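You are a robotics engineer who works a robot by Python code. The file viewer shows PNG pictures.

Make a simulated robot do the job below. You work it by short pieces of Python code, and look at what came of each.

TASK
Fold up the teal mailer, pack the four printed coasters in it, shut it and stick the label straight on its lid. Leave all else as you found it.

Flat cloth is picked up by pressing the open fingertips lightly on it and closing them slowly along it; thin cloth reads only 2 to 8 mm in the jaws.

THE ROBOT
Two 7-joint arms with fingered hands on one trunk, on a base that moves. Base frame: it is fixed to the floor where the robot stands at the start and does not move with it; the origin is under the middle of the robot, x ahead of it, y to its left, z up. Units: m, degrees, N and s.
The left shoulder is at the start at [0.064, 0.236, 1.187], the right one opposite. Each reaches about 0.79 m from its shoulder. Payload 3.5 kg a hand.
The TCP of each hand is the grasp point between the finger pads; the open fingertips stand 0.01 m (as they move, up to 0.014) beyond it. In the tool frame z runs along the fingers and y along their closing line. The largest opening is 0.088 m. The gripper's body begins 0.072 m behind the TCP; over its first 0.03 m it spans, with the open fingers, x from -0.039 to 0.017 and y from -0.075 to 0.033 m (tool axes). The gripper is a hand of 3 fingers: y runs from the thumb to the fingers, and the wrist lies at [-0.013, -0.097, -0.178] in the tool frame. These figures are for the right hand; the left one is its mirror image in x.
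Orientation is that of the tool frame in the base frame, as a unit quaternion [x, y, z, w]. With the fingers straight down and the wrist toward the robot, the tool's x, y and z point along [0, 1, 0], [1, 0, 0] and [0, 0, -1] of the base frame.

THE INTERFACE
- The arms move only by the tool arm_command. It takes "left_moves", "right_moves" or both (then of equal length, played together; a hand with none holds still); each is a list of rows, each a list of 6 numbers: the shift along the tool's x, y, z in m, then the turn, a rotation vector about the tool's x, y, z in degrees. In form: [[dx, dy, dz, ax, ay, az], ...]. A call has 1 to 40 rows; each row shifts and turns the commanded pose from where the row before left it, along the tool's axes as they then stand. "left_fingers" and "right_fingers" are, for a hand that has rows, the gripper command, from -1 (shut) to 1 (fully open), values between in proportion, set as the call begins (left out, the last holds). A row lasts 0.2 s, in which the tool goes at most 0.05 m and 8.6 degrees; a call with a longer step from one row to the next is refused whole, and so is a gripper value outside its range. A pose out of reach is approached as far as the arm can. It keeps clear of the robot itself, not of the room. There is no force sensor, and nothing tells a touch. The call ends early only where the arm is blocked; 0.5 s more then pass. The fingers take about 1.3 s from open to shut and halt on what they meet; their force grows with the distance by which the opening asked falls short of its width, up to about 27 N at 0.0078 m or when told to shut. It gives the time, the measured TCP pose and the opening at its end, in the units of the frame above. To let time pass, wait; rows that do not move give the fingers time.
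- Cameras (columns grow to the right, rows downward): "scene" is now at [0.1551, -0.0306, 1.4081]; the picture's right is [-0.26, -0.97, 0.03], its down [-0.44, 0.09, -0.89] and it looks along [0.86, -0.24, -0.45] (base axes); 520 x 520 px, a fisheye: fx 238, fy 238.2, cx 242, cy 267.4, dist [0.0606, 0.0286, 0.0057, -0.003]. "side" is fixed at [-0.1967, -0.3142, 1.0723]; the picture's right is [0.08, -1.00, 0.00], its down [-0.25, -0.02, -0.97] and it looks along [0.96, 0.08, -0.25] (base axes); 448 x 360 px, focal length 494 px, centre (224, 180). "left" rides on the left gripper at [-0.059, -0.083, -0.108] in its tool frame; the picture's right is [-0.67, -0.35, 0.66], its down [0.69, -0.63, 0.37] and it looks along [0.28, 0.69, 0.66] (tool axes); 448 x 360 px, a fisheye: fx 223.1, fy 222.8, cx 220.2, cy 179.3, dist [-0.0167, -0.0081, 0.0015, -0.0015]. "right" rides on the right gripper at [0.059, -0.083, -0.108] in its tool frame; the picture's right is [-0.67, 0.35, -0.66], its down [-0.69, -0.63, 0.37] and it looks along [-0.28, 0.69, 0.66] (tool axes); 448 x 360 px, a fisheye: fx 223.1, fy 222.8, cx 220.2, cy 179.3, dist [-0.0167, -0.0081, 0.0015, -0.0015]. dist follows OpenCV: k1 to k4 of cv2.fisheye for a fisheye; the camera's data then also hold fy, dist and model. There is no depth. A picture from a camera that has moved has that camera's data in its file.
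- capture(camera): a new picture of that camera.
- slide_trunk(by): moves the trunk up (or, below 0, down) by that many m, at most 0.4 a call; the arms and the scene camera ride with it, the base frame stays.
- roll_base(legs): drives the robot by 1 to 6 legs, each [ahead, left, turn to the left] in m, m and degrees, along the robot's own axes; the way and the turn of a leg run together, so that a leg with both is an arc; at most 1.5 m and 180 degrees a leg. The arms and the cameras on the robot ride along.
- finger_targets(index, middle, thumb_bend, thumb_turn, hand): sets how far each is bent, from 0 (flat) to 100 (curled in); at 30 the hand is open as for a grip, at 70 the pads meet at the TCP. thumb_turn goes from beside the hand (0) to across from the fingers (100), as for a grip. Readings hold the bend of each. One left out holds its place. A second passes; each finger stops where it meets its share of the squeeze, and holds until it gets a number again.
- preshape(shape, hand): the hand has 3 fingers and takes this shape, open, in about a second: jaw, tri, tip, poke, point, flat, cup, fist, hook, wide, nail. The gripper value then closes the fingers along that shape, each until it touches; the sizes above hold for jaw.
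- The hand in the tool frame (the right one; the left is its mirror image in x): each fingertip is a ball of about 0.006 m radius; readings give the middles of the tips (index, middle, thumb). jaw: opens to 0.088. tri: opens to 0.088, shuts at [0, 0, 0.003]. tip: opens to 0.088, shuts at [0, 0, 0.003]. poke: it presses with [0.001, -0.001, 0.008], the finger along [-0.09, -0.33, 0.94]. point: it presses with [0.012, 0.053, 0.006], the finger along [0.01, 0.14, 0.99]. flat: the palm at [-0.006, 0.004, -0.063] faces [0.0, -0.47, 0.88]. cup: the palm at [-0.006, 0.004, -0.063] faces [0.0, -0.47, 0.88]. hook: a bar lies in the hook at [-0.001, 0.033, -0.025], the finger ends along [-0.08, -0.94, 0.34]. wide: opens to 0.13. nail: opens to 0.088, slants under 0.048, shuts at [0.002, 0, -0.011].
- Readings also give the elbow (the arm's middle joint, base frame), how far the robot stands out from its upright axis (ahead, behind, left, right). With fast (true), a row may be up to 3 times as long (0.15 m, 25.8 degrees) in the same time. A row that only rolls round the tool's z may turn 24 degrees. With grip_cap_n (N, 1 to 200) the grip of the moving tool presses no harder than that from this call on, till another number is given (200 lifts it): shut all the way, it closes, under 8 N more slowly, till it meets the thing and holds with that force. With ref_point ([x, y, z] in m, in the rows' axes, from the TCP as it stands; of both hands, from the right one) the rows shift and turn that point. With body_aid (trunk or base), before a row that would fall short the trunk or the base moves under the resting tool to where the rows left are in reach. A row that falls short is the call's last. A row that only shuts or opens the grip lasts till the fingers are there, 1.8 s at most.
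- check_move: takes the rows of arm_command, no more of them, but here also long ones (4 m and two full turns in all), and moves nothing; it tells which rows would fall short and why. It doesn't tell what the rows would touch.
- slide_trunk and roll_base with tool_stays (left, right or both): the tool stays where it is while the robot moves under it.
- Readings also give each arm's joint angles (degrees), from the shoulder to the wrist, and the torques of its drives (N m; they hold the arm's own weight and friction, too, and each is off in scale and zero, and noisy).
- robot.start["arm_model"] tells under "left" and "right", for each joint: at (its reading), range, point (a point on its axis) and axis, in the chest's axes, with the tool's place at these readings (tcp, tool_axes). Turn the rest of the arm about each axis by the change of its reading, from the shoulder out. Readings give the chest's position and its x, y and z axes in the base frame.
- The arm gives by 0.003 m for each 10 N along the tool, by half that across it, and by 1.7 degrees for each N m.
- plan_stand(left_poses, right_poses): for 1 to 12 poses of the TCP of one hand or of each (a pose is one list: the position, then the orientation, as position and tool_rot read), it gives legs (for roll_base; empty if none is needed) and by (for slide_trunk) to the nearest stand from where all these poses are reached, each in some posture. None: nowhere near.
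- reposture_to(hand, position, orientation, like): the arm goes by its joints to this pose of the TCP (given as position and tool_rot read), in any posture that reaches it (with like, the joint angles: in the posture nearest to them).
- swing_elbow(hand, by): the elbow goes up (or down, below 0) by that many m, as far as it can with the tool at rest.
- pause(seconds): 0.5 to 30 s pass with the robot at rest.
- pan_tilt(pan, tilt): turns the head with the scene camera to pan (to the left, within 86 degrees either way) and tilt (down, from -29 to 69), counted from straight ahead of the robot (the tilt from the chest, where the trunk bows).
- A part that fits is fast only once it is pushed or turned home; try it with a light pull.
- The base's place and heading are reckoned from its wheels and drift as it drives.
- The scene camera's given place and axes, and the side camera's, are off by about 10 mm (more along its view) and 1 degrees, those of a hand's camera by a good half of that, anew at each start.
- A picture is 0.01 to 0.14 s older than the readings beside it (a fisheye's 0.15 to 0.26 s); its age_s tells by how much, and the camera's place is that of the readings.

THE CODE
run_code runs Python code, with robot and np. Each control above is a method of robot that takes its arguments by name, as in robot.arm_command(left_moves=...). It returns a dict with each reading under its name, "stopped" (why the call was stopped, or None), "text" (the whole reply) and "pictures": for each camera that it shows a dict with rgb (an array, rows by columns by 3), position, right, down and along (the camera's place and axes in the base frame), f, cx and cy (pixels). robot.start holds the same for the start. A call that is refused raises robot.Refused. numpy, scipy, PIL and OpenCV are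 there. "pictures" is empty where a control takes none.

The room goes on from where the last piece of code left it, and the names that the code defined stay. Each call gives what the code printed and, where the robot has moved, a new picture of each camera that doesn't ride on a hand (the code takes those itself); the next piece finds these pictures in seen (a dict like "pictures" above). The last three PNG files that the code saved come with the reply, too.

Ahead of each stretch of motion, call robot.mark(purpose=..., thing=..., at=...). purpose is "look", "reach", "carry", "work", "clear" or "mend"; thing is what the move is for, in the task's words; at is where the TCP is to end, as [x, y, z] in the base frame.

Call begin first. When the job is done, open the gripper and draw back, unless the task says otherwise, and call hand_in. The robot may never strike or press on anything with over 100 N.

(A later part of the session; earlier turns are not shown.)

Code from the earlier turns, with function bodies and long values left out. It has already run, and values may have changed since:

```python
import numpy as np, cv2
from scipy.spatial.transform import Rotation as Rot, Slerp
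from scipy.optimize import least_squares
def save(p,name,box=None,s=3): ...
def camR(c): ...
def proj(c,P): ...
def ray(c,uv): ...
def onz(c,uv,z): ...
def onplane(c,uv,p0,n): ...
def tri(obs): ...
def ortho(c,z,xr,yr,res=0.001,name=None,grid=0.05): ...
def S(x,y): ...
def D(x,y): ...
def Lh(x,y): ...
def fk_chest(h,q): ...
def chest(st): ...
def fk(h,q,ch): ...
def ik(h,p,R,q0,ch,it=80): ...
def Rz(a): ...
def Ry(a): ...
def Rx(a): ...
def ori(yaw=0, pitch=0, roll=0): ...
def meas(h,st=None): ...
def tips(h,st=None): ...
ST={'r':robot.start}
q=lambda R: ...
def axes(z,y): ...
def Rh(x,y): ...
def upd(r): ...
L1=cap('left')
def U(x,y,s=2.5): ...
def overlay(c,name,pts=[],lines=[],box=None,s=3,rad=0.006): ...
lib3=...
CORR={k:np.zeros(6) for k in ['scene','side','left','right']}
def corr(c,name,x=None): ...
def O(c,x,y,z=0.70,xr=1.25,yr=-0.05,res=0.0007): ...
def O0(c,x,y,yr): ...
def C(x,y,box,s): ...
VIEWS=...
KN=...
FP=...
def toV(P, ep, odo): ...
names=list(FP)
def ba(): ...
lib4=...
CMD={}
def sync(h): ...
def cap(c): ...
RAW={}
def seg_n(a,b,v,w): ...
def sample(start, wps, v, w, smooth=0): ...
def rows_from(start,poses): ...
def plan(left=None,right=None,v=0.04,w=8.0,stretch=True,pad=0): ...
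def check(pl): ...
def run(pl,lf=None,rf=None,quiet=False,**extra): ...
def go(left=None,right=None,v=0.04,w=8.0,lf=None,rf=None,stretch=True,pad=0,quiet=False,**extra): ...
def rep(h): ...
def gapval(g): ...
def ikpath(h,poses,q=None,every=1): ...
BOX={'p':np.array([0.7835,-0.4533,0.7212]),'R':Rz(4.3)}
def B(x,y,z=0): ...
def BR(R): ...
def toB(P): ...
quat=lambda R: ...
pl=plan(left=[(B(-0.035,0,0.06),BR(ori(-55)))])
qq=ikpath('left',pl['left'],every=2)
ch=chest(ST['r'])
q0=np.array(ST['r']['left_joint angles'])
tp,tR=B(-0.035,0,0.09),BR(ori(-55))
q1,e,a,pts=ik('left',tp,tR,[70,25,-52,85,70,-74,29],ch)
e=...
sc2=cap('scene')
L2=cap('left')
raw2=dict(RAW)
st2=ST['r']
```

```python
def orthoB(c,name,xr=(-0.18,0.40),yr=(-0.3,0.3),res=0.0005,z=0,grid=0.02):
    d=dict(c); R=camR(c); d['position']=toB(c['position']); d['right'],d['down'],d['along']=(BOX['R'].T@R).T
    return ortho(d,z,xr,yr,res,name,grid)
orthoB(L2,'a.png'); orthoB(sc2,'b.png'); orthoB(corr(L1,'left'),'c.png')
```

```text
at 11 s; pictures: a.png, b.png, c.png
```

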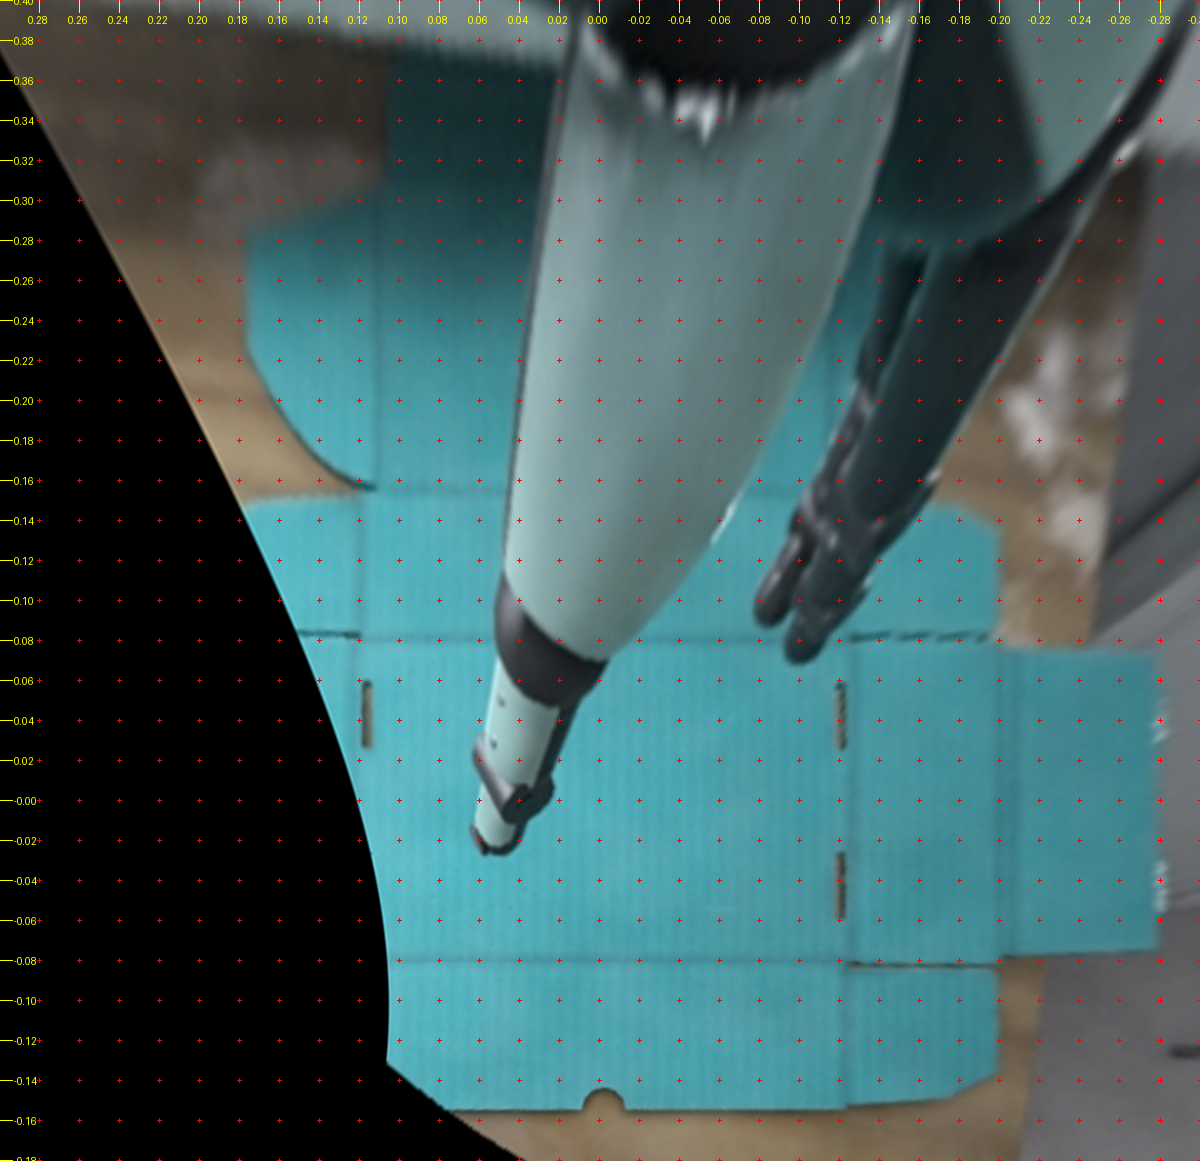

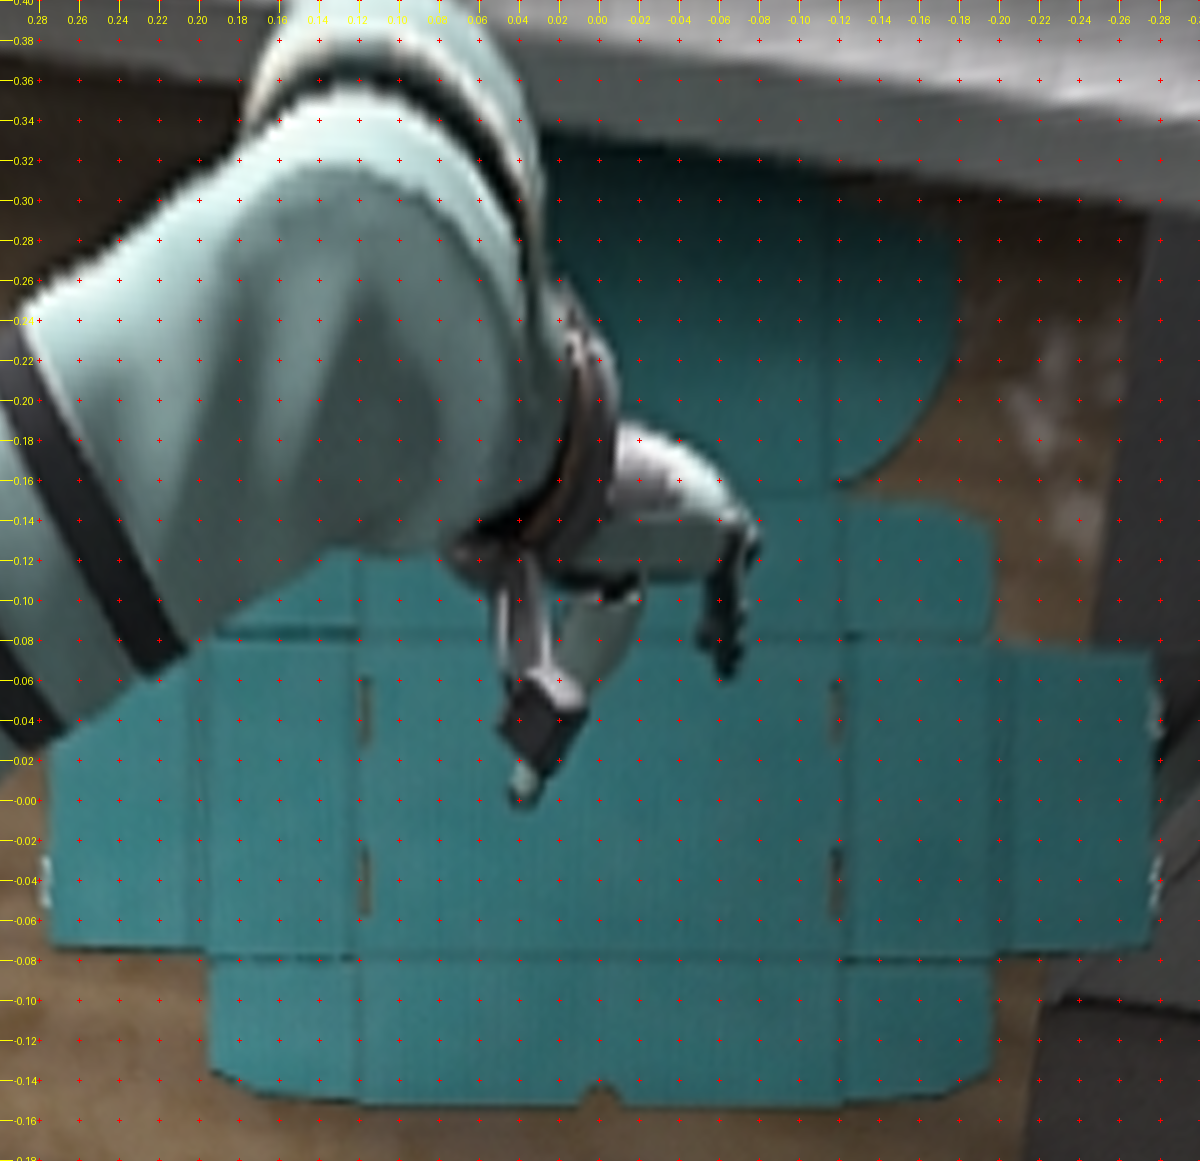

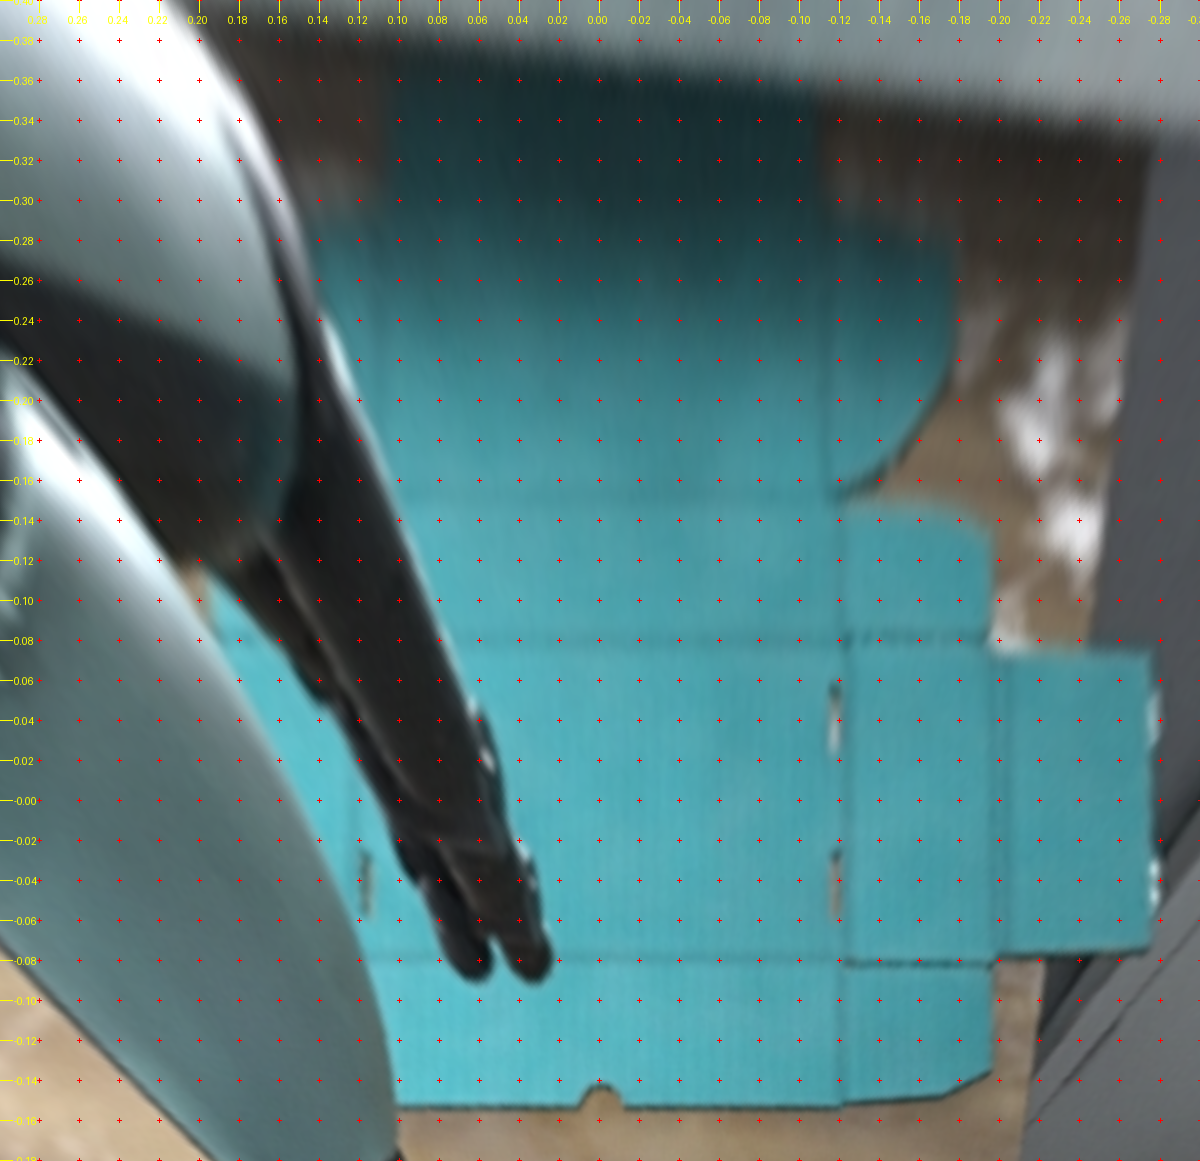

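```python
lib5=r'''
DX,DY,HW=0.0795,0.1235,0.074
ANG=dict(F=0,Bk=0,eFL=0,eFR=0,eBL=0,eBR=0,SL=0,SR=0,tL=0,tR=0,iL=0,iR=0,lid=0,dL=0,dR=0,tuck=0)
def hinge(T,p,ax,a):
    R=Rot.from_rotvec(np.array(ax,float)*np.radians(a)).as_matrix(); p=np.array(p,float)
    return (T[0]@R, T[0]@(p-R@p)+T[1])
ZH=-0.0013
def panels(A=None,box=None):
    A={**ANG,**(A or {})}; box=box or BOX
    T0=(box['R'],box['p']); P={}; T={}
    P['base']=[(-DX,-DY),(DX,-DY),(DX,DY),(-DX,DY)]; T['base']=T0
    T['F']=hinge(T0,(-DX,0,ZH),(0,1,0),A['F']); P['F']=[(-DX,-.1205),(-.1535,-.1205),(-.1535,-.0105),(-.1435,-.004),(-.1435,.004),(-.1535,.0105),(-.1535,.1205),(-DX,.1205)]
    T['Bk']=hinge(T0,(DX,0,ZH),(0,-1,0),A['Bk']); P['Bk']=[(DX,-.1205),(.1535,-.1205),(.1535,.1205),(DX,.1205)]
    T['lid']=hinge(T['Bk'],(.1535,0,ZH),(0,-1,0),A['lid']); P['lid']=[(.1535,-.1125),(.309,-.1125),(.309,.1125),(.1535,.1125)]
    T['tuck']=hinge(T['lid'],(.309,0,ZH),(0,-1,0),A['tuck']); P['tuck']=[(.309,-.107),(.378,-.107),(.378,.107),(.309,.107)]
    for s,n in ((1,'L'),(-1,'R')):
        for f,w,W in ((-1,'F','F'),(1,'B','Bk')):
            k='e'+w+n; T[k]=hinge(T[W],(0,s*.1205,ZH),(s,0,0),A[k]); P[k]=[(f*.082,s*.1205),(f*.082,s*.197),(f*.136,s*.197),(f*.148,s*.173),(f*.151,s*.1205)]
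        T['S'+n]=hinge(T0,(0,s*DY,ZH),(s,0,0),A['S'+n]); P['S'+n]=[(-DX,s*DY),(DX,s*DY),(DX,s*.1975),(-DX,s*.1975)]
        T['t'+n]=hinge(T['S'+n],(0,s*.1975,ZH),(s,0,0),A['t'+n]); P['t'+n]=[(-.077,s*.1975),(.077,s*.1975),(.077,s*.2045),(-.077,s*.2045)]
        T['i'+n]=hinge(T['t'+n],(0,s*.2045,ZH),(s,0,0),A['i'+n]); P['i'+n]=[(-.076,s*.2045),(.076,s*.2045),(.073,s*.276),(.055,s*.276),(.055,s*.28),(.029,s*.28),(.029,s*.276),(-.029,s*.276),(-.029,s*.28),(-.055,s*.28),(-.055,s*.276),(-.073,s*.276)]
        T['d'+n]=hinge(T['lid'],(0,s*.1125,ZH),(s,0,0),A['d'+n]); P['d'+n]=[(.156,s*.1125),(.163,s*.132),(.183,s*.152),(.225,s*.177),(.283,s*.177),(.303,s*.1125)]
        for f in (-1,1):
            k='slot%s%d'%(n,f); T[k]=T0; P[k]=[(f*.026,s*.115),(f*.059,s*.115),(f*.059,s*.119),(f*.026,s*.119)]
    return {k:np.array([T[k][0]@np.array([x,y,0.])+T[k][1] for x,y in P[k]]) for k in P},T
def boxlines(A=None,box=None,only=None):
    L=[]
    for k,V in panels(A,box)[0].items():
        if only and k not in only: continue
        for i in range(len(V)): L.append((V[i],V[(i+1)%len(V)]))
    return L
def PP(k,x,y,z=0,A=None):
    T=panels(A)[1][k]; return T[0]@np.array([x,y,z],float)+T[1]
def hs(head,down,roll,h='right'):
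    # tool z at heading/down; roll 0 palm down, 90 handshake, 180 palm up
    R=ori(head,90-down)
    return R@Rot.from_euler('z',roll if h=='right' else -roll,degrees=True).as_matrix()
'''
exec(lib5); open('lib5.py','w').write(lib5)
print(hs(0,0,90).T, hs(0,0,90,'left').T)
def attip(P,R,t): return (np.array(P)-R@np.array(t),R)
tf=[0,0.02,0.005]; tflat=[0,0.089,-0.016]
q=ST['r']['right_joint angles']
print('flat front'); q=ikpath('right',[attip([0.45,-0.75,0.75],ori(40,10),tflat),attip([0.44,-0.61,0.71],ori(55,10),tflat),attip([0.46,-0.61,0.76],ori(55,10),tflat),attip([0.52,-0.61,0.77],ori(55,10),tflat)],q)
print('palm up front'); q=ST['r']['right_joint angles']
q=ikpath('right',[attip([0.48,-0.8,0.78],hs(30,60,60),tf),attip([0.45,-0.75,0.75],hs(50,30,110),tf),attip([0.44,-0.61,0.71],hs(60,10,160),tf),attip([0.46,-0.61,0.76],hs(60,10,160),tf),attip([0.52,-0.61,0.77],hs(60,20,160),tf)],q)
for yaw,cen in [(-3,(0.575,-0.56)),(-20,(0.58,-0.54)),(-35,(0.59,-0.52))]:
    print('back, box yaw',yaw); Rb=Rz(yaw); c=np.array([*cen,0.721]); ps=[]
    for th,ro in [(0,165),(30,150),(60,130),(90,115),(115,105)]:
        d=0.097; t=np.radians(th)
        ps.append(attip(c+Rb@np.array([DX+d*np.cos(t)+0.009*np.sin(t),-0.11,d*np.sin(t)-0.009*np.cos(t)]),Rb@hs(92,5,ro),tf))
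    ikpath('right',ps,q)
```

```text
[[ 0.  0.  1.]
 [ 0. -1.  0.]
 [ 1.  0. -0.]] [[-0.  0. -1.]
 [ 0.  1.  0.]
 [ 1.  0. -0.]]
flat front
[ 0.385 -0.805  0.719] [-65  85  11 125  16  17  21] 0.0 0.0 elbow [ 0.16 -0.95  1.12]
[ 0.391 -0.68   0.679] [-24  82 -30 133  15  -5  20] 0.0 0.0 elbow [ 0.2  -0.96  1.03]
[ 0.411 -0.68   0.729] [-31  91 -17 140  19  -7  26] 0.0 0.0 elbow [ 0.22 -0.96  1.08]
[ 0.471 -0.68   0.739] [ -3  96 -35 137  29  -7  28] 0.0 0.0 elbow [ 0.28 -0.96  1.09]
palm up front
[ 0.462 -0.791  0.779] [-57  87   1 139 -38 -51 171] 0.017 3.9 elbow [ 0.17 -0.95  1.11]
[ 0.435 -0.739  0.758] [-53  55   0 140 -27 -23 166] 0.0 0.0 elbow [ 0.05 -0.89  1.02]
[ 0.433 -0.608  0.729] [-30  59 -23 141  26 -31 167] 0.0 0.0 elbow [ 0.12 -0.91  0.96]
[ 0.453 -0.608  0.779] [-33  36  -1 139  71 -50 127] 0.032 4.6 elbow [ 0.07 -0.83  0.9 ]
[ 0.515 -0.605  0.789] [-12  27   0 144  68 -97 163] 0.029 4.2 elbow [ 0.16 -0.8   0.82]
back, box yaw -3
[ 0.74  -0.682  0.732] [  37   34    4   63  112 -104  108] 0.0 0.0 elbow [ 0.42 -0.8   0.86]
[ 0.727 -0.682  0.779] [ 29  34   9  80 111 -99 102] 0.0 0.0 elbow [ 0.38 -0.81  0.84]
[ 0.689 -0.681  0.814] [ 19  29  17  95 110 -93  87] 0.0 0.0 elbow [ 0.33 -0.8   0.82]
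[ 0.639 -0.678  0.827] [ 10  22  23 106 113 -90  72] 0.0 0.0 elbow [ 0.27 -0.78  0.8 ]
[ 0.596 -0.676  0.818] [  3  16  27 110 117 -90  58] 0.0 0.0 elbow [ 0.23 -0.76  0.79]
back, box yaw -20
[ 0.702 -0.705  0.732] [ 19  32  10  86 102 -91 120] 0.0 0.0 elbow [ 0.33 -0.82  0.82]
[ 0.69  -0.701  0.779] [ 14  30  15 100  98 -86 113] 0.0 0.0 elbow [ 0.3  -0.81  0.82]
[ 0.654 -0.689  0.814] [  6  23  20 114  93 -79  96] 0.0 0.0 elbow [ 0.25 -0.79  0.8 ]
[ 0.607 -0.672  0.827] [ -4  14  22 124  94 -73  77] 0.0 0.0 elbow [ 0.2  -0.75  0.79]
[ 0.566 -0.658  0.818] [-11   7  22 127  99 -69  56] 0.0 0.0 elbow [ 0.15 -0.71  0.79]
back, box yaw -35
[ 0.665 -0.711  0.732] [  6  28  12 103  89 -79 131] 0.0 0.0 elbow [ 0.26 -0.81  0.81]
[ 0.654 -0.704  0.779] [  2  26  15 116  82 -75 125] 0.0 0.0 elbow [ 0.23 -0.8   0.81]
[ 0.623 -0.683  0.814] [ -6  18  15 128  72 -65 108] 0.0 0.0 elbow [ 0.19 -0.76  0.8 ]
[ 0.582 -0.655  0.827] [-16  11  12 136  67 -53  86] 0.0 0.0 elbow [ 0.13 -0.72  0.8 ]
[ 0.546 -0.63   0.818] [-25   9   5 137  69 -37  62] 0.0 0.0 elbow [ 0.08 -0.71  0.83]
at 11 s; pictures: none, as the robot has not moved
```

```python
BOX['p']=B(0,-0.001,0)
HR=ori(-70,0.7)
robot.mark(purpose='reach',thing='teal mailer',at=B(0.005,0,0.008).tolist())
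go(left=[(B(0.005,0,0.025),BR(HR)),(B(0.005,0,0.0105),BR(HR),0.008)],v=0.03)
print(toB(tips('left'))); print(ST['r']['left_joint torques'])
for z in [0.0085,0.007]:
    go(left=[(B(0.005,0,z),BR(HR))]); print(toB(tips('left'))[:,2], ST['r']['left_joint torques'])
L3=cap('left'); overlay(L3,'a.png',tips('left'),boxlines(),s=3)
```

```text
left t=12.6 p [ 0.7885 -0.4536  0.732 ] err mm [-0.1  0.3  0.3] rot [ 0.  -0.2  0.1] gap 0.0877 bend [30.0, 30.0, 30.0, 97.0] q [70, 18, -48, 57, 85, -64, -10]
[[ 0.0171 -0.0477  0.0094]
 [ 0.0311 -0.0436  0.0089]
 [-0.0116  0.0473  0.009 ]]
[13.35, 2.47, 2.43, 2.74, 0.04, 0.39, 0.02]
left t=13.0 p [ 0.7884 -0.4535  0.7315] err mm [-0.2  0.4  1.8] rot [-0.2 -0.4  0.2] gap 0.0875 bend [30.0, 30.0, 30.0, 97.0] q [70, 18, -48, 57, 85, -63, -10]
[0.0091 0.0086 0.0082] [11.6, 1.61, 1.52, 1.44, -0.09, -0.08, 0.02]
left t=13.6 p [ 0.788  -0.4538  0.7315] err mm [-0.6  0.1  3.3] rot [-0.4 -0.5  0.3] gap 0.0873 bend [30.0, 30.0, 30.0, 97.0] q [70, 17, -48, 57, 85, -63, -10]
[0.0093 0.0088 0.0084] [10.15, 2.18, 0.57, 1.31, -0.12, -0.33, 0.01]
at 14 s; pictures: scene, side, a.png
```

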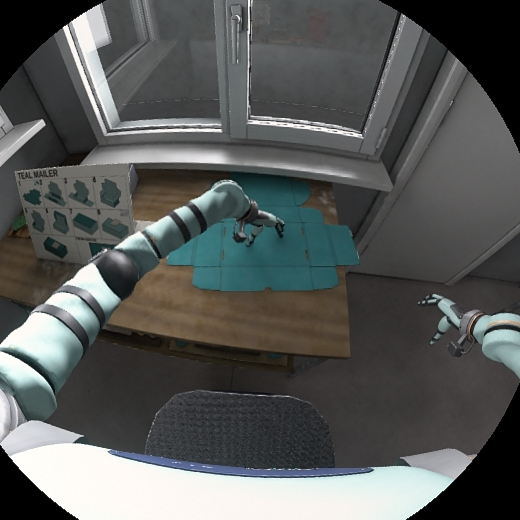

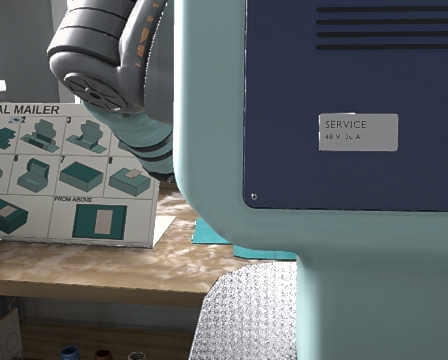

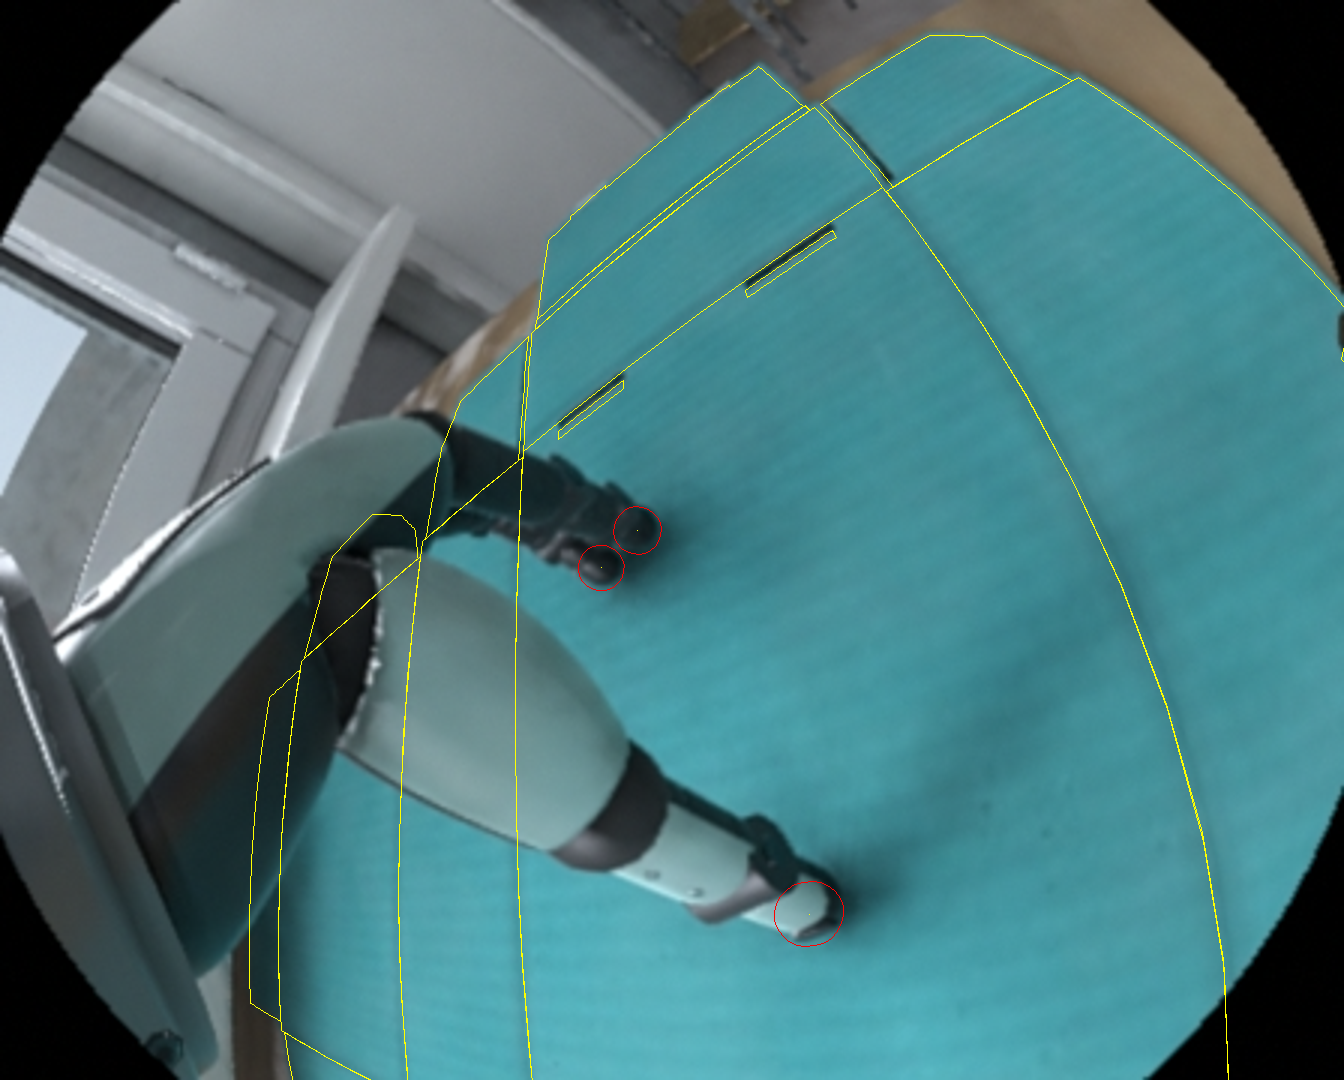

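```python
VIEWS['L2']=(raw2['left'],'left',1); VIEWS['sc2']=(raw2['scene'],'scene',1); VIEWS['L3']=(RAW['left'],'left',1)
for n,uv in dict(sRn=(789,257),sRf=(590,402),bRn=(892,180),iRn=(756,64),eRn=(930,33)).items(): FP[n]['L3']=U(*uv,3)
for n,uv in dict(sRn=(734,345),sRf=(588,393),sLf=(545,865),bRn=(812,313),iRn=(749,128),iRf=(568,216),eRn=(878,170),notch=(1014,572)).items(): FP[n]['L2']=U(*uv)
for n,uv in dict(sRn=(883,525),sRf=(863,409),sLf=(473,407),sLn=(464,525),iRn=(1148,570),iRf=(1088,378),iLn=(185,574),eRn=(1044,668),eLn=(311,675),notch=(689,686),bRn=(901,582)).items(): FP[n]['sc2']=C(*uv,(130,150),5)
t2=tips('left',st2); KN+=[('sc2',t2[0],C(773,378,(130,150),5),.5),('sc2',t2[2],C(609,459,(130,150),5),.5)]
def ba():
    x0=np.r_[np.concatenate([CORR[k] for k in CORR]),0,0,0,0.7235,np.concatenate([onz(VIEWS[list(FP[n])[0]][0],list(FP[n].values())[0],0.72)[:2] for n in names])]
    def res(x):
        cs={k:x[6*i:6*i+6] for i,k in enumerate(CORR)}; odo=x[24:27]; z=x[27]; P=x[28:].reshape(-1,2)
        V={k:corr(v[0],v[1],cs[v[1]]) for k,v in VIEWS.items()}
        r=[]
        for k,c in cs.items():
            s=1 if k in('scene','side') else 0.6
            r+=list(c[:3]/(np.array([.008,.008,.014])*s))+list(c[3:]/np.radians(0.9*s))
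        r+=[odo[0]/.01,odo[1]/.01,odo[2]/.7,(z-0.7235)/0.0003]
        for v,Pk,uv,sg in KN: r+=list((proj(V[v],Pk)-uv)/sg)
        for n,p in zip(names,P):
            for v,uv in FP[n].items(): r+=list((proj(V[v],toV(np.r_[p,z-(0.001 if n[0]=='s' else 0)],VIEWS[v][2],odo))-uv)/0.6)
        return np.array(r)
    return least_squares(res,x0,loss='soft_l1')
s=ba(); x=s.x; print(s.cost,np.abs(s.fun).max(),np.sqrt((s.fun**2).mean()))
for i,k in enumerate(CORR): CORR[k]=x[6*i:6*i+6]; print(k,CORR[k][:3],np.degrees(CORR[k][3:]))
PT=dict(zip(names,x[28:].reshape(-1,2))); print(x[24:28])
cen=(PT['sRn']+PT['sRf']+PT['sLn']+PT['sLf'])/4; d=PT['sLn']+PT['sLf']-PT['sRn']-PT['sRf']; yaw=np.degrees(np.arctan2(-d[0],d[1]))
BOX['p']=np.r_[cen,0.7235]; BOX['R']=Rz(yaw); print(cen,yaw)
for n in names: print(n,toB(np.r_[PT[n],0.7235])[:2])
overlay(corr(raw2['left'],'left'),'a.png',[],boxlines(),s=3)
overlay(corr(raw2['scene'],'scene'),'b.png',[],boxlines(),box=(130,150,390,370),s=5)
```

```text
36.709933680713576 2.6732323024967286 0.6810578872100083
scene [ 0.0077 -0.0003 -0.0108] [-0.6293  1.4493  0.4339]
side [ 0.0054 -0.0022  0.0012] [0.2477 0.0533 0.2424]
left [-0.004  -0.0033  0.0115] [0.2152 0.0751 0.4931]
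right [ 0.0067  0.     -0.0019] [-0.3632 -0.0119  0.4616]
[-0.0021  0.0039 -0.1826  0.7235]
[ 0.7824 -0.4555] 4.03284878685466
sRn [-0.0418 -0.117 ]
sRf [ 0.0418 -0.117 ]
sLf [0.0421 0.117 ]
sLn [-0.0421  0.117 ]
iRn [-0.0725 -0.2728]
iRf [ 0.0711 -0.2724]
bRn [-0.0812 -0.121 ]
eRn [-0.1346 -0.1935]
iLn [-0.0741  0.2727]
iLf [0.0664 0.2751]
eLn [-0.1362  0.1938]
notch [-0.1421 -0.0007]
at 14 s; pictures: a.png, b.png
```

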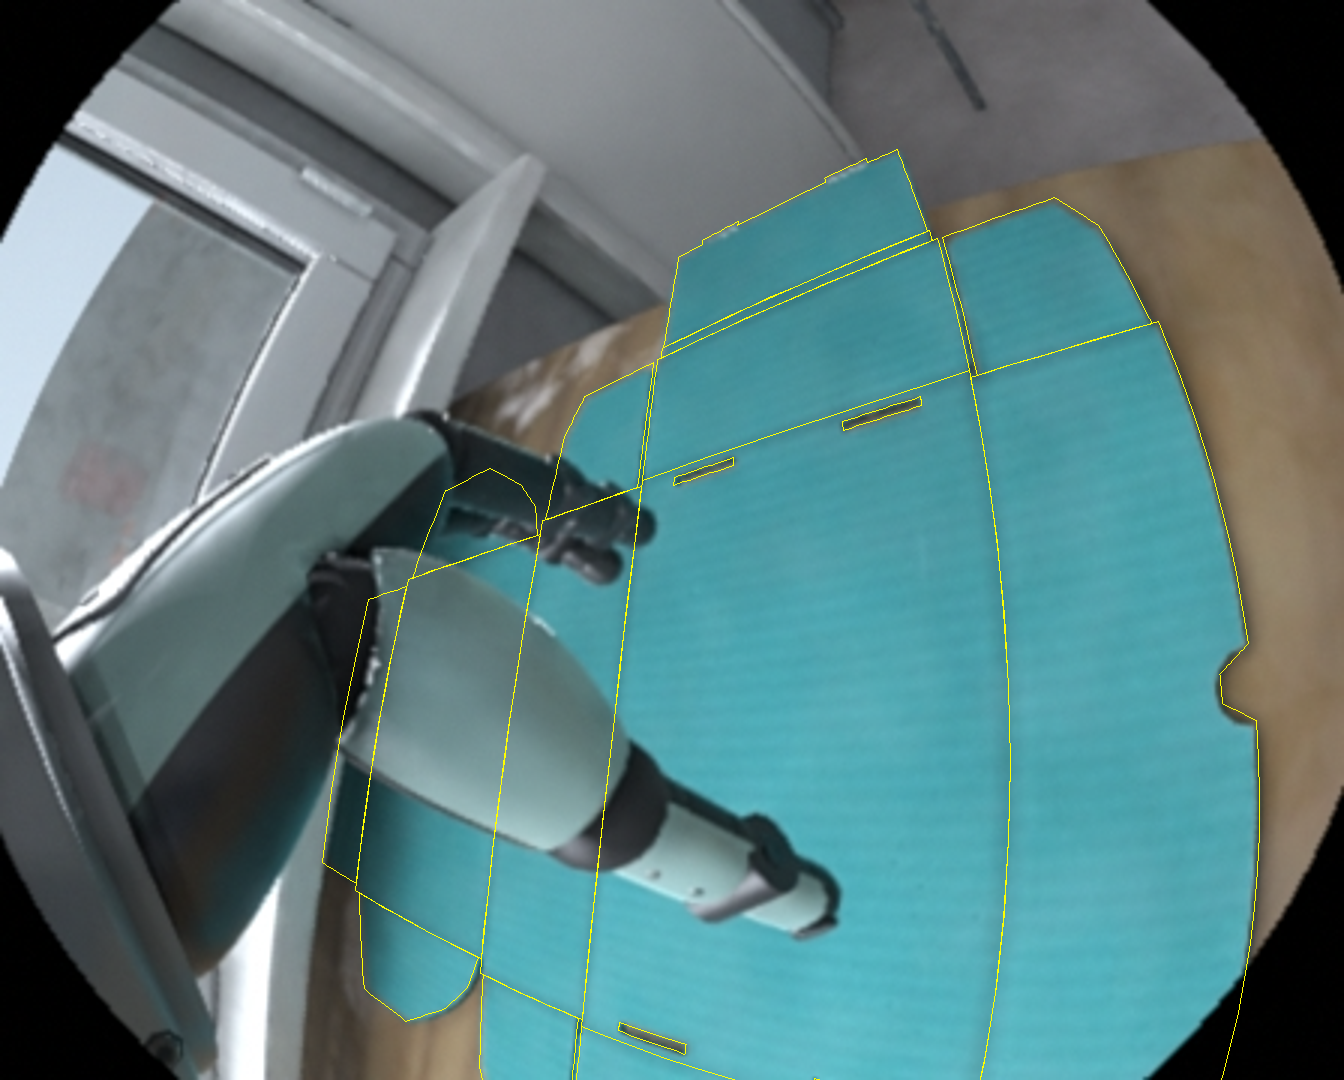

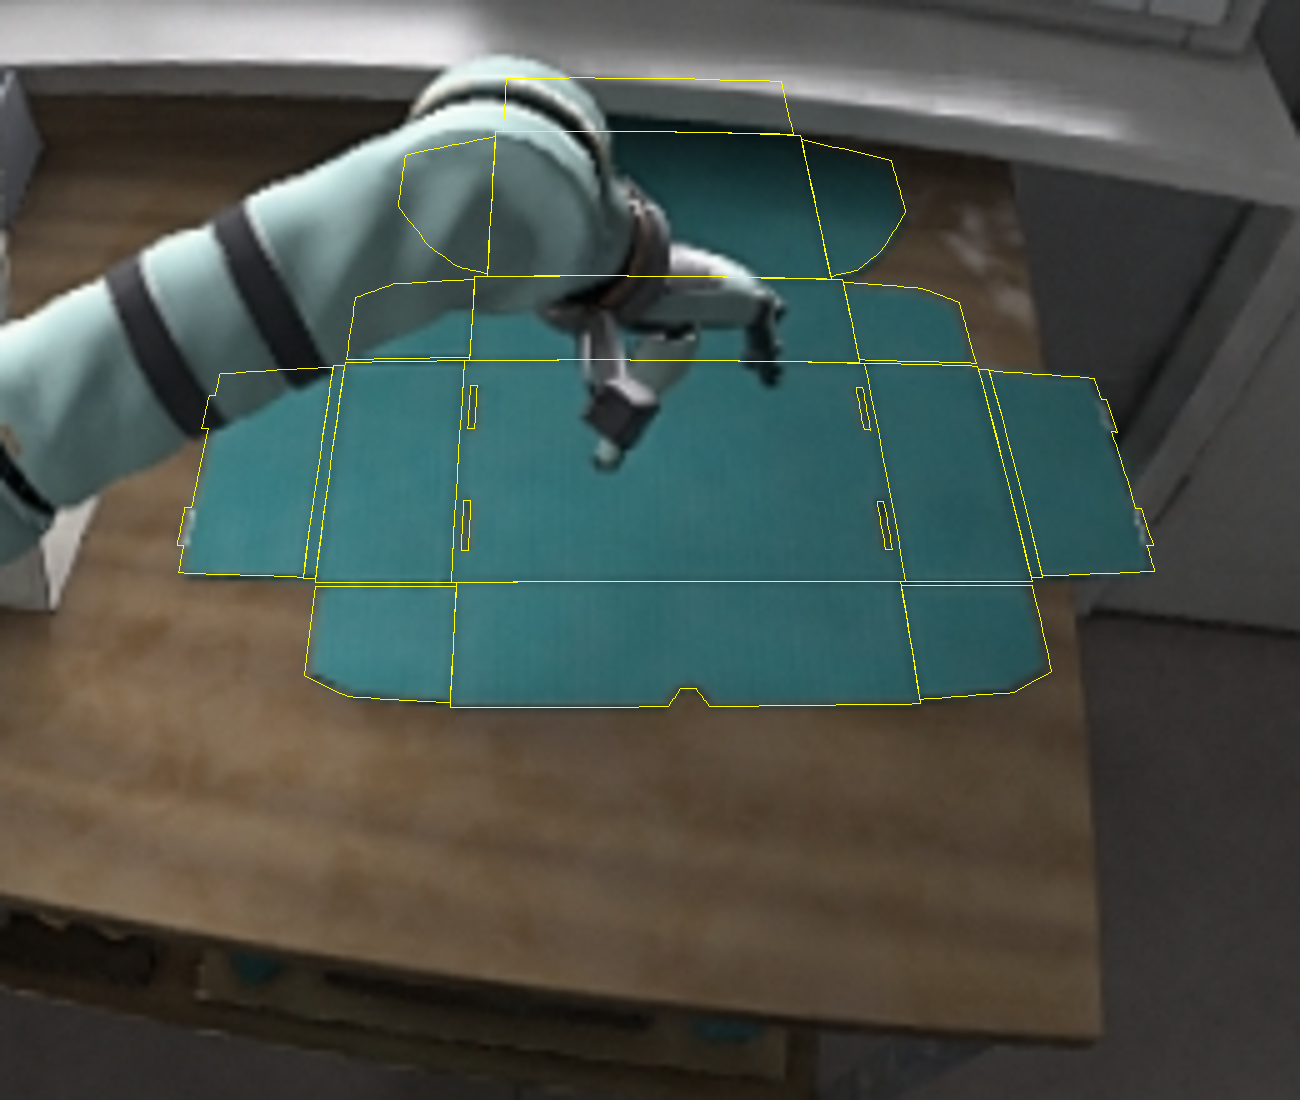

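```python
lib5=lib5.replace('.197)','.1937)').replace('.1975','.196').replace('.2045','.203').replace('.276','.273').replace('s*.28)','s*.277)').replace('.1535','.1528')
exec(lib5); open('lib5.py','w').write(lib5)
hold=(toB(CMD['left'][0]),BOX['R'].T@CMD['left'][1]); print(hold[0])
BOX0=dict(BOX); BOX1={'p':np.array([0.592,-0.56,0.7235]),'R':Rz(-10)}
def inbox(b,pose): return (b['p']+b['R']@pose[0], b['R']@pose[1])
def Bx(b,*v): return b['p']+b['R']@np.array(v,float)
def arcF(b,th,r,Y,off=0.010):
    t=np.radians(th); return Bx(b,-DX-r*np.cos(t)-off*np.sin(t),Y,r*np.sin(t)-off*np.cos(t))
def long_check(**kw):
    r=robot.check_move(**{h+'_moves':rows_from(CMD[h],[(np.array(w[0]),w[1]) for w in ws]) for h,ws in kw.items()}); print(r['text'])
for head,pitch in [(35,15),(45,15),(35,25)]:
    R=ori(head,pitch); print(head,pitch)
    ws=[attip(Bx(BOX1,-0.175,-0.11,0.04),R,tflat),attip(Bx(BOX1,-0.165,-0.09,-0.016),R,tflat),attip(arcF(BOX1,0,0.06,-0.07,0.016),R,tflat),attip(arcF(BOX1,45,0.055,-0.07),R,tflat),attip(arcF(BOX1,90,0.055,-0.07),R,tflat),attip(arcF(BOX1,115,0.055,-0.07),R,tflat)]
    ikpath('right',ws); long_check(right=ws,left=[inbox(BOX1,hold)]*len(ws))
```

```text
[0.0063 0.0011 0.0047]
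35 15
[ 0.334 -0.685  0.725] [-61  60  -5 142  14  -2   9] 0.0 0.0 elbow [ 0.05 -0.89  1.06]
[ 0.347 -0.667  0.669] [-47  54 -16 134  13  -6   8] 0.0 0.0 elbow [ 0.05 -0.88  1.  ]
[ 0.375 -0.652  0.669] [-41  52 -18 135  15 -14  11] 0.0 0.0 elbow [ 0.07 -0.88  0.97]
[ 0.389 -0.654  0.717] [-44  55 -11 144  26 -21   9] 0.0 0.0 elbow [ 0.07 -0.89  0.99]
[ 0.425 -0.66   0.74 ] [-39  54  -2 139  60 -22 -16] 0.026 3.5 elbow [ 0.08 -0.89  0.97]
[ 0.448 -0.665  0.739] [-34  46   0 144  56 -40  -3] 0.0 0.0 elbow [ 0.08 -0.87  0.93]
right hand would fall short: row 5 (row 5: joint 4 at its end (1 is at the shoulder); short by 0.039 m and 0.0 degrees; another posture of the arm reaches the last pose; with body_aid the robot looks for a place from which the rows are in reach)
left fingertips at the last pose, as now bent (base frame): [[0.602, -0.609, 0.727], [0.616, -0.608, 0.726], [0.589, -0.51, 0.726]]
right fingertips at the last pose, as now bent (base frame): [[0.484, -0.633, 0.751], [0.493, -0.643, 0.75], [0.409, -0.692, 0.726]]
45 15
[ 0.343 -0.696  0.725] [-59  74  -4 139  29   5  -4] 0.0 0.0 elbow [ 0.11 -0.93  1.08]
[ 0.356 -0.678  0.669] [-41  67 -20 131  28   0  -5] 0.0 0.0 elbow [ 0.11 -0.92  1.01]
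[ 0.385 -0.663  0.669] [-34  65 -21 132  30  -7  -2] 0.0 0.0 elbow [ 0.12 -0.92  0.99]
[ 0.398 -0.665  0.717] [-39  70 -12 140  34 -12   3] 0.0 0.0 elbow [ 0.13 -0.93  1.02]
[ 0.434 -0.671  0.74 ] [-35  75  -7 141  40 -15   9] 0.0 0.0 elbow [ 0.16 -0.95  1.03]
[ 0.458 -0.675  0.739] [-29  77 -10 139  43 -15  10] 0.0 0.0 elbow [ 0.18 -0.95  1.02]
every row is in reach
left fingertips at the last pose, as now bent (base frame): [[0.602, -0.609, 0.727], [0.616, -0.608, 0.726], [0.589, -0.51, 0.726]]
right fingertips at the last pose, as now bent (base frame): [[0.487, -0.638, 0.751], [0.498, -0.647, 0.751], [0.423, -0.709, 0.726]]
35 25
[ 0.34  -0.68   0.711] [-57  57 -10 134   9  15   3] 0.0 0.0 elbow [ 0.04 -0.88  1.04]
[ 0.353 -0.662  0.655] [-45  51 -20 124   8  13   2] 0.0 0.0 elbow [ 0.05 -0.87  0.98]
[ 0.382 -0.647  0.655] [-39  50 -21 126  10   6   4] 0.0 0.0 elbow [ 0.07 -0.87  0.95]
[ 0.396 -0.65   0.703] [-43  54 -15 135  14  -1   8] 0.0 0.0 elbow [ 0.07 -0.88  0.98]
[ 0.431 -0.656  0.726] [-39  57 -11 138  19  -8  13] 0.0 0.0 elbow [ 0.09 -0.9   0.98]
[ 0.455 -0.66   0.725] [-33  59 -11 137  22 -10  16] 0.0 0.0 elbow [ 0.11 -0.91  0.97]
every row is in reach
left fingertips at the last pose, as now bent (base frame): [[0.602, -0.609, 0.727], [0.616, -0.608, 0.726], [0.589, -0.51, 0.726]]
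right fingertips at the last pose, as now bent (base frame): [[0.489, -0.63, 0.746], [0.498, -0.64, 0.745], [0.418, -0.686, 0.705]]
at 14 s; pictures: scene, side
```

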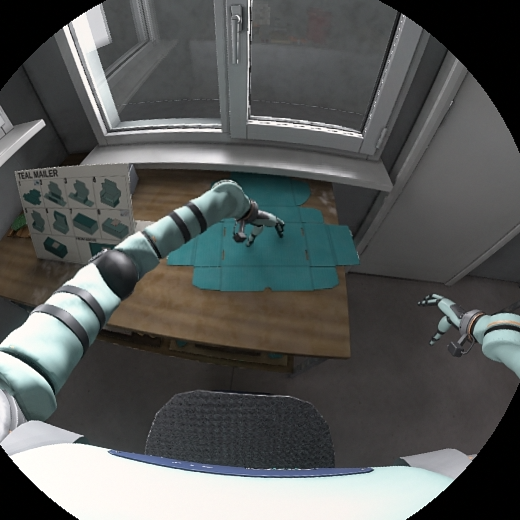

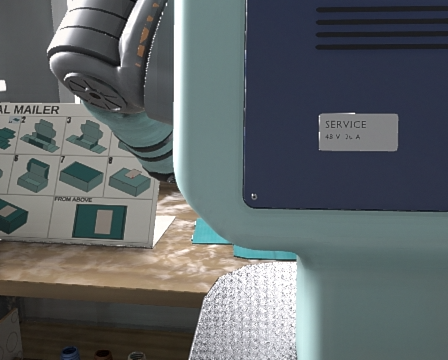

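```python
robot.mark(purpose='work',thing='teal mailer',at=inbox(BOX1,hold)[0].tolist())
r=upd(robot.preshape(shape='flat',hand='right')); print(r['right_fingertips'],r['right_bend'])
tflat=np.mean(r['right_fingertips'][:2],0); print(tflat)
sync('right')
RF=ori(35,25)
mid={'p':np.array([0.70,-0.49,0.7235]),'R':Rz(0)}
pl=plan(left=[inbox(mid,hold),inbox(BOX1,hold)],right=[attip(Bx(BOX1,-0.18,-0.115,0.025),RF,tflat)],v=0.02)
check(pl); run(pl)
BOX.update(BOX1)
sc3=cap('scene'); L4=cap('left'); R4=cap('right')
overlay(sc3,'a.png',list(tips('left'))+list(tips('right')),boxlines(),box=(140,170,440,440),s=4)
overlay(L4,'b.png',[],boxlines(),s=2.5); overlay(R4,'c.png',tips('right'),boxlines(),s=2.5)
```

```text
[[0.0088, 0.0755, -0.0147], [-0.0093, 0.0851, -0.0119], [0.0429, 0.0429, -0.0363]] [4.0, 3.0, 34.0, 17.0]
[-0.0002  0.0803 -0.0133]
every row is in reach
left fingertips at the last pose, as now bent (base frame): [[0.602, -0.609, 0.727], [0.616, -0.607, 0.725], [0.59, -0.511, 0.726]]
right fingertips at the last pose, as now bent (base frame): [[0.385, -0.638, 0.749], [0.403, -0.647, 0.75], [0.334, -0.634, 0.754]]
left t=18.5 p [ 0.6003 -0.5602  0.7296] err mm [ 1.9 -0.2  1.4] rot [-0.7 -0.2  0.3] gap 0.0823 bend [30.0, 30.0, 36.0, 97.0] q [62, 14, -60, 90, 70, -70, 15]
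right t=18.5 p [ 0.339  -0.6805  0.704 ] err mm [-0.6 -0.2  1.5] rot [-0.1 -0.2 -0.1] gap 0.0 bend [3.0, 0.0, 70.0, 0.0] q [-56, 56, -11, 132, 9, 16, 1]
at 20 s; pictures: scene, side, a.png, b.png, c.png
```

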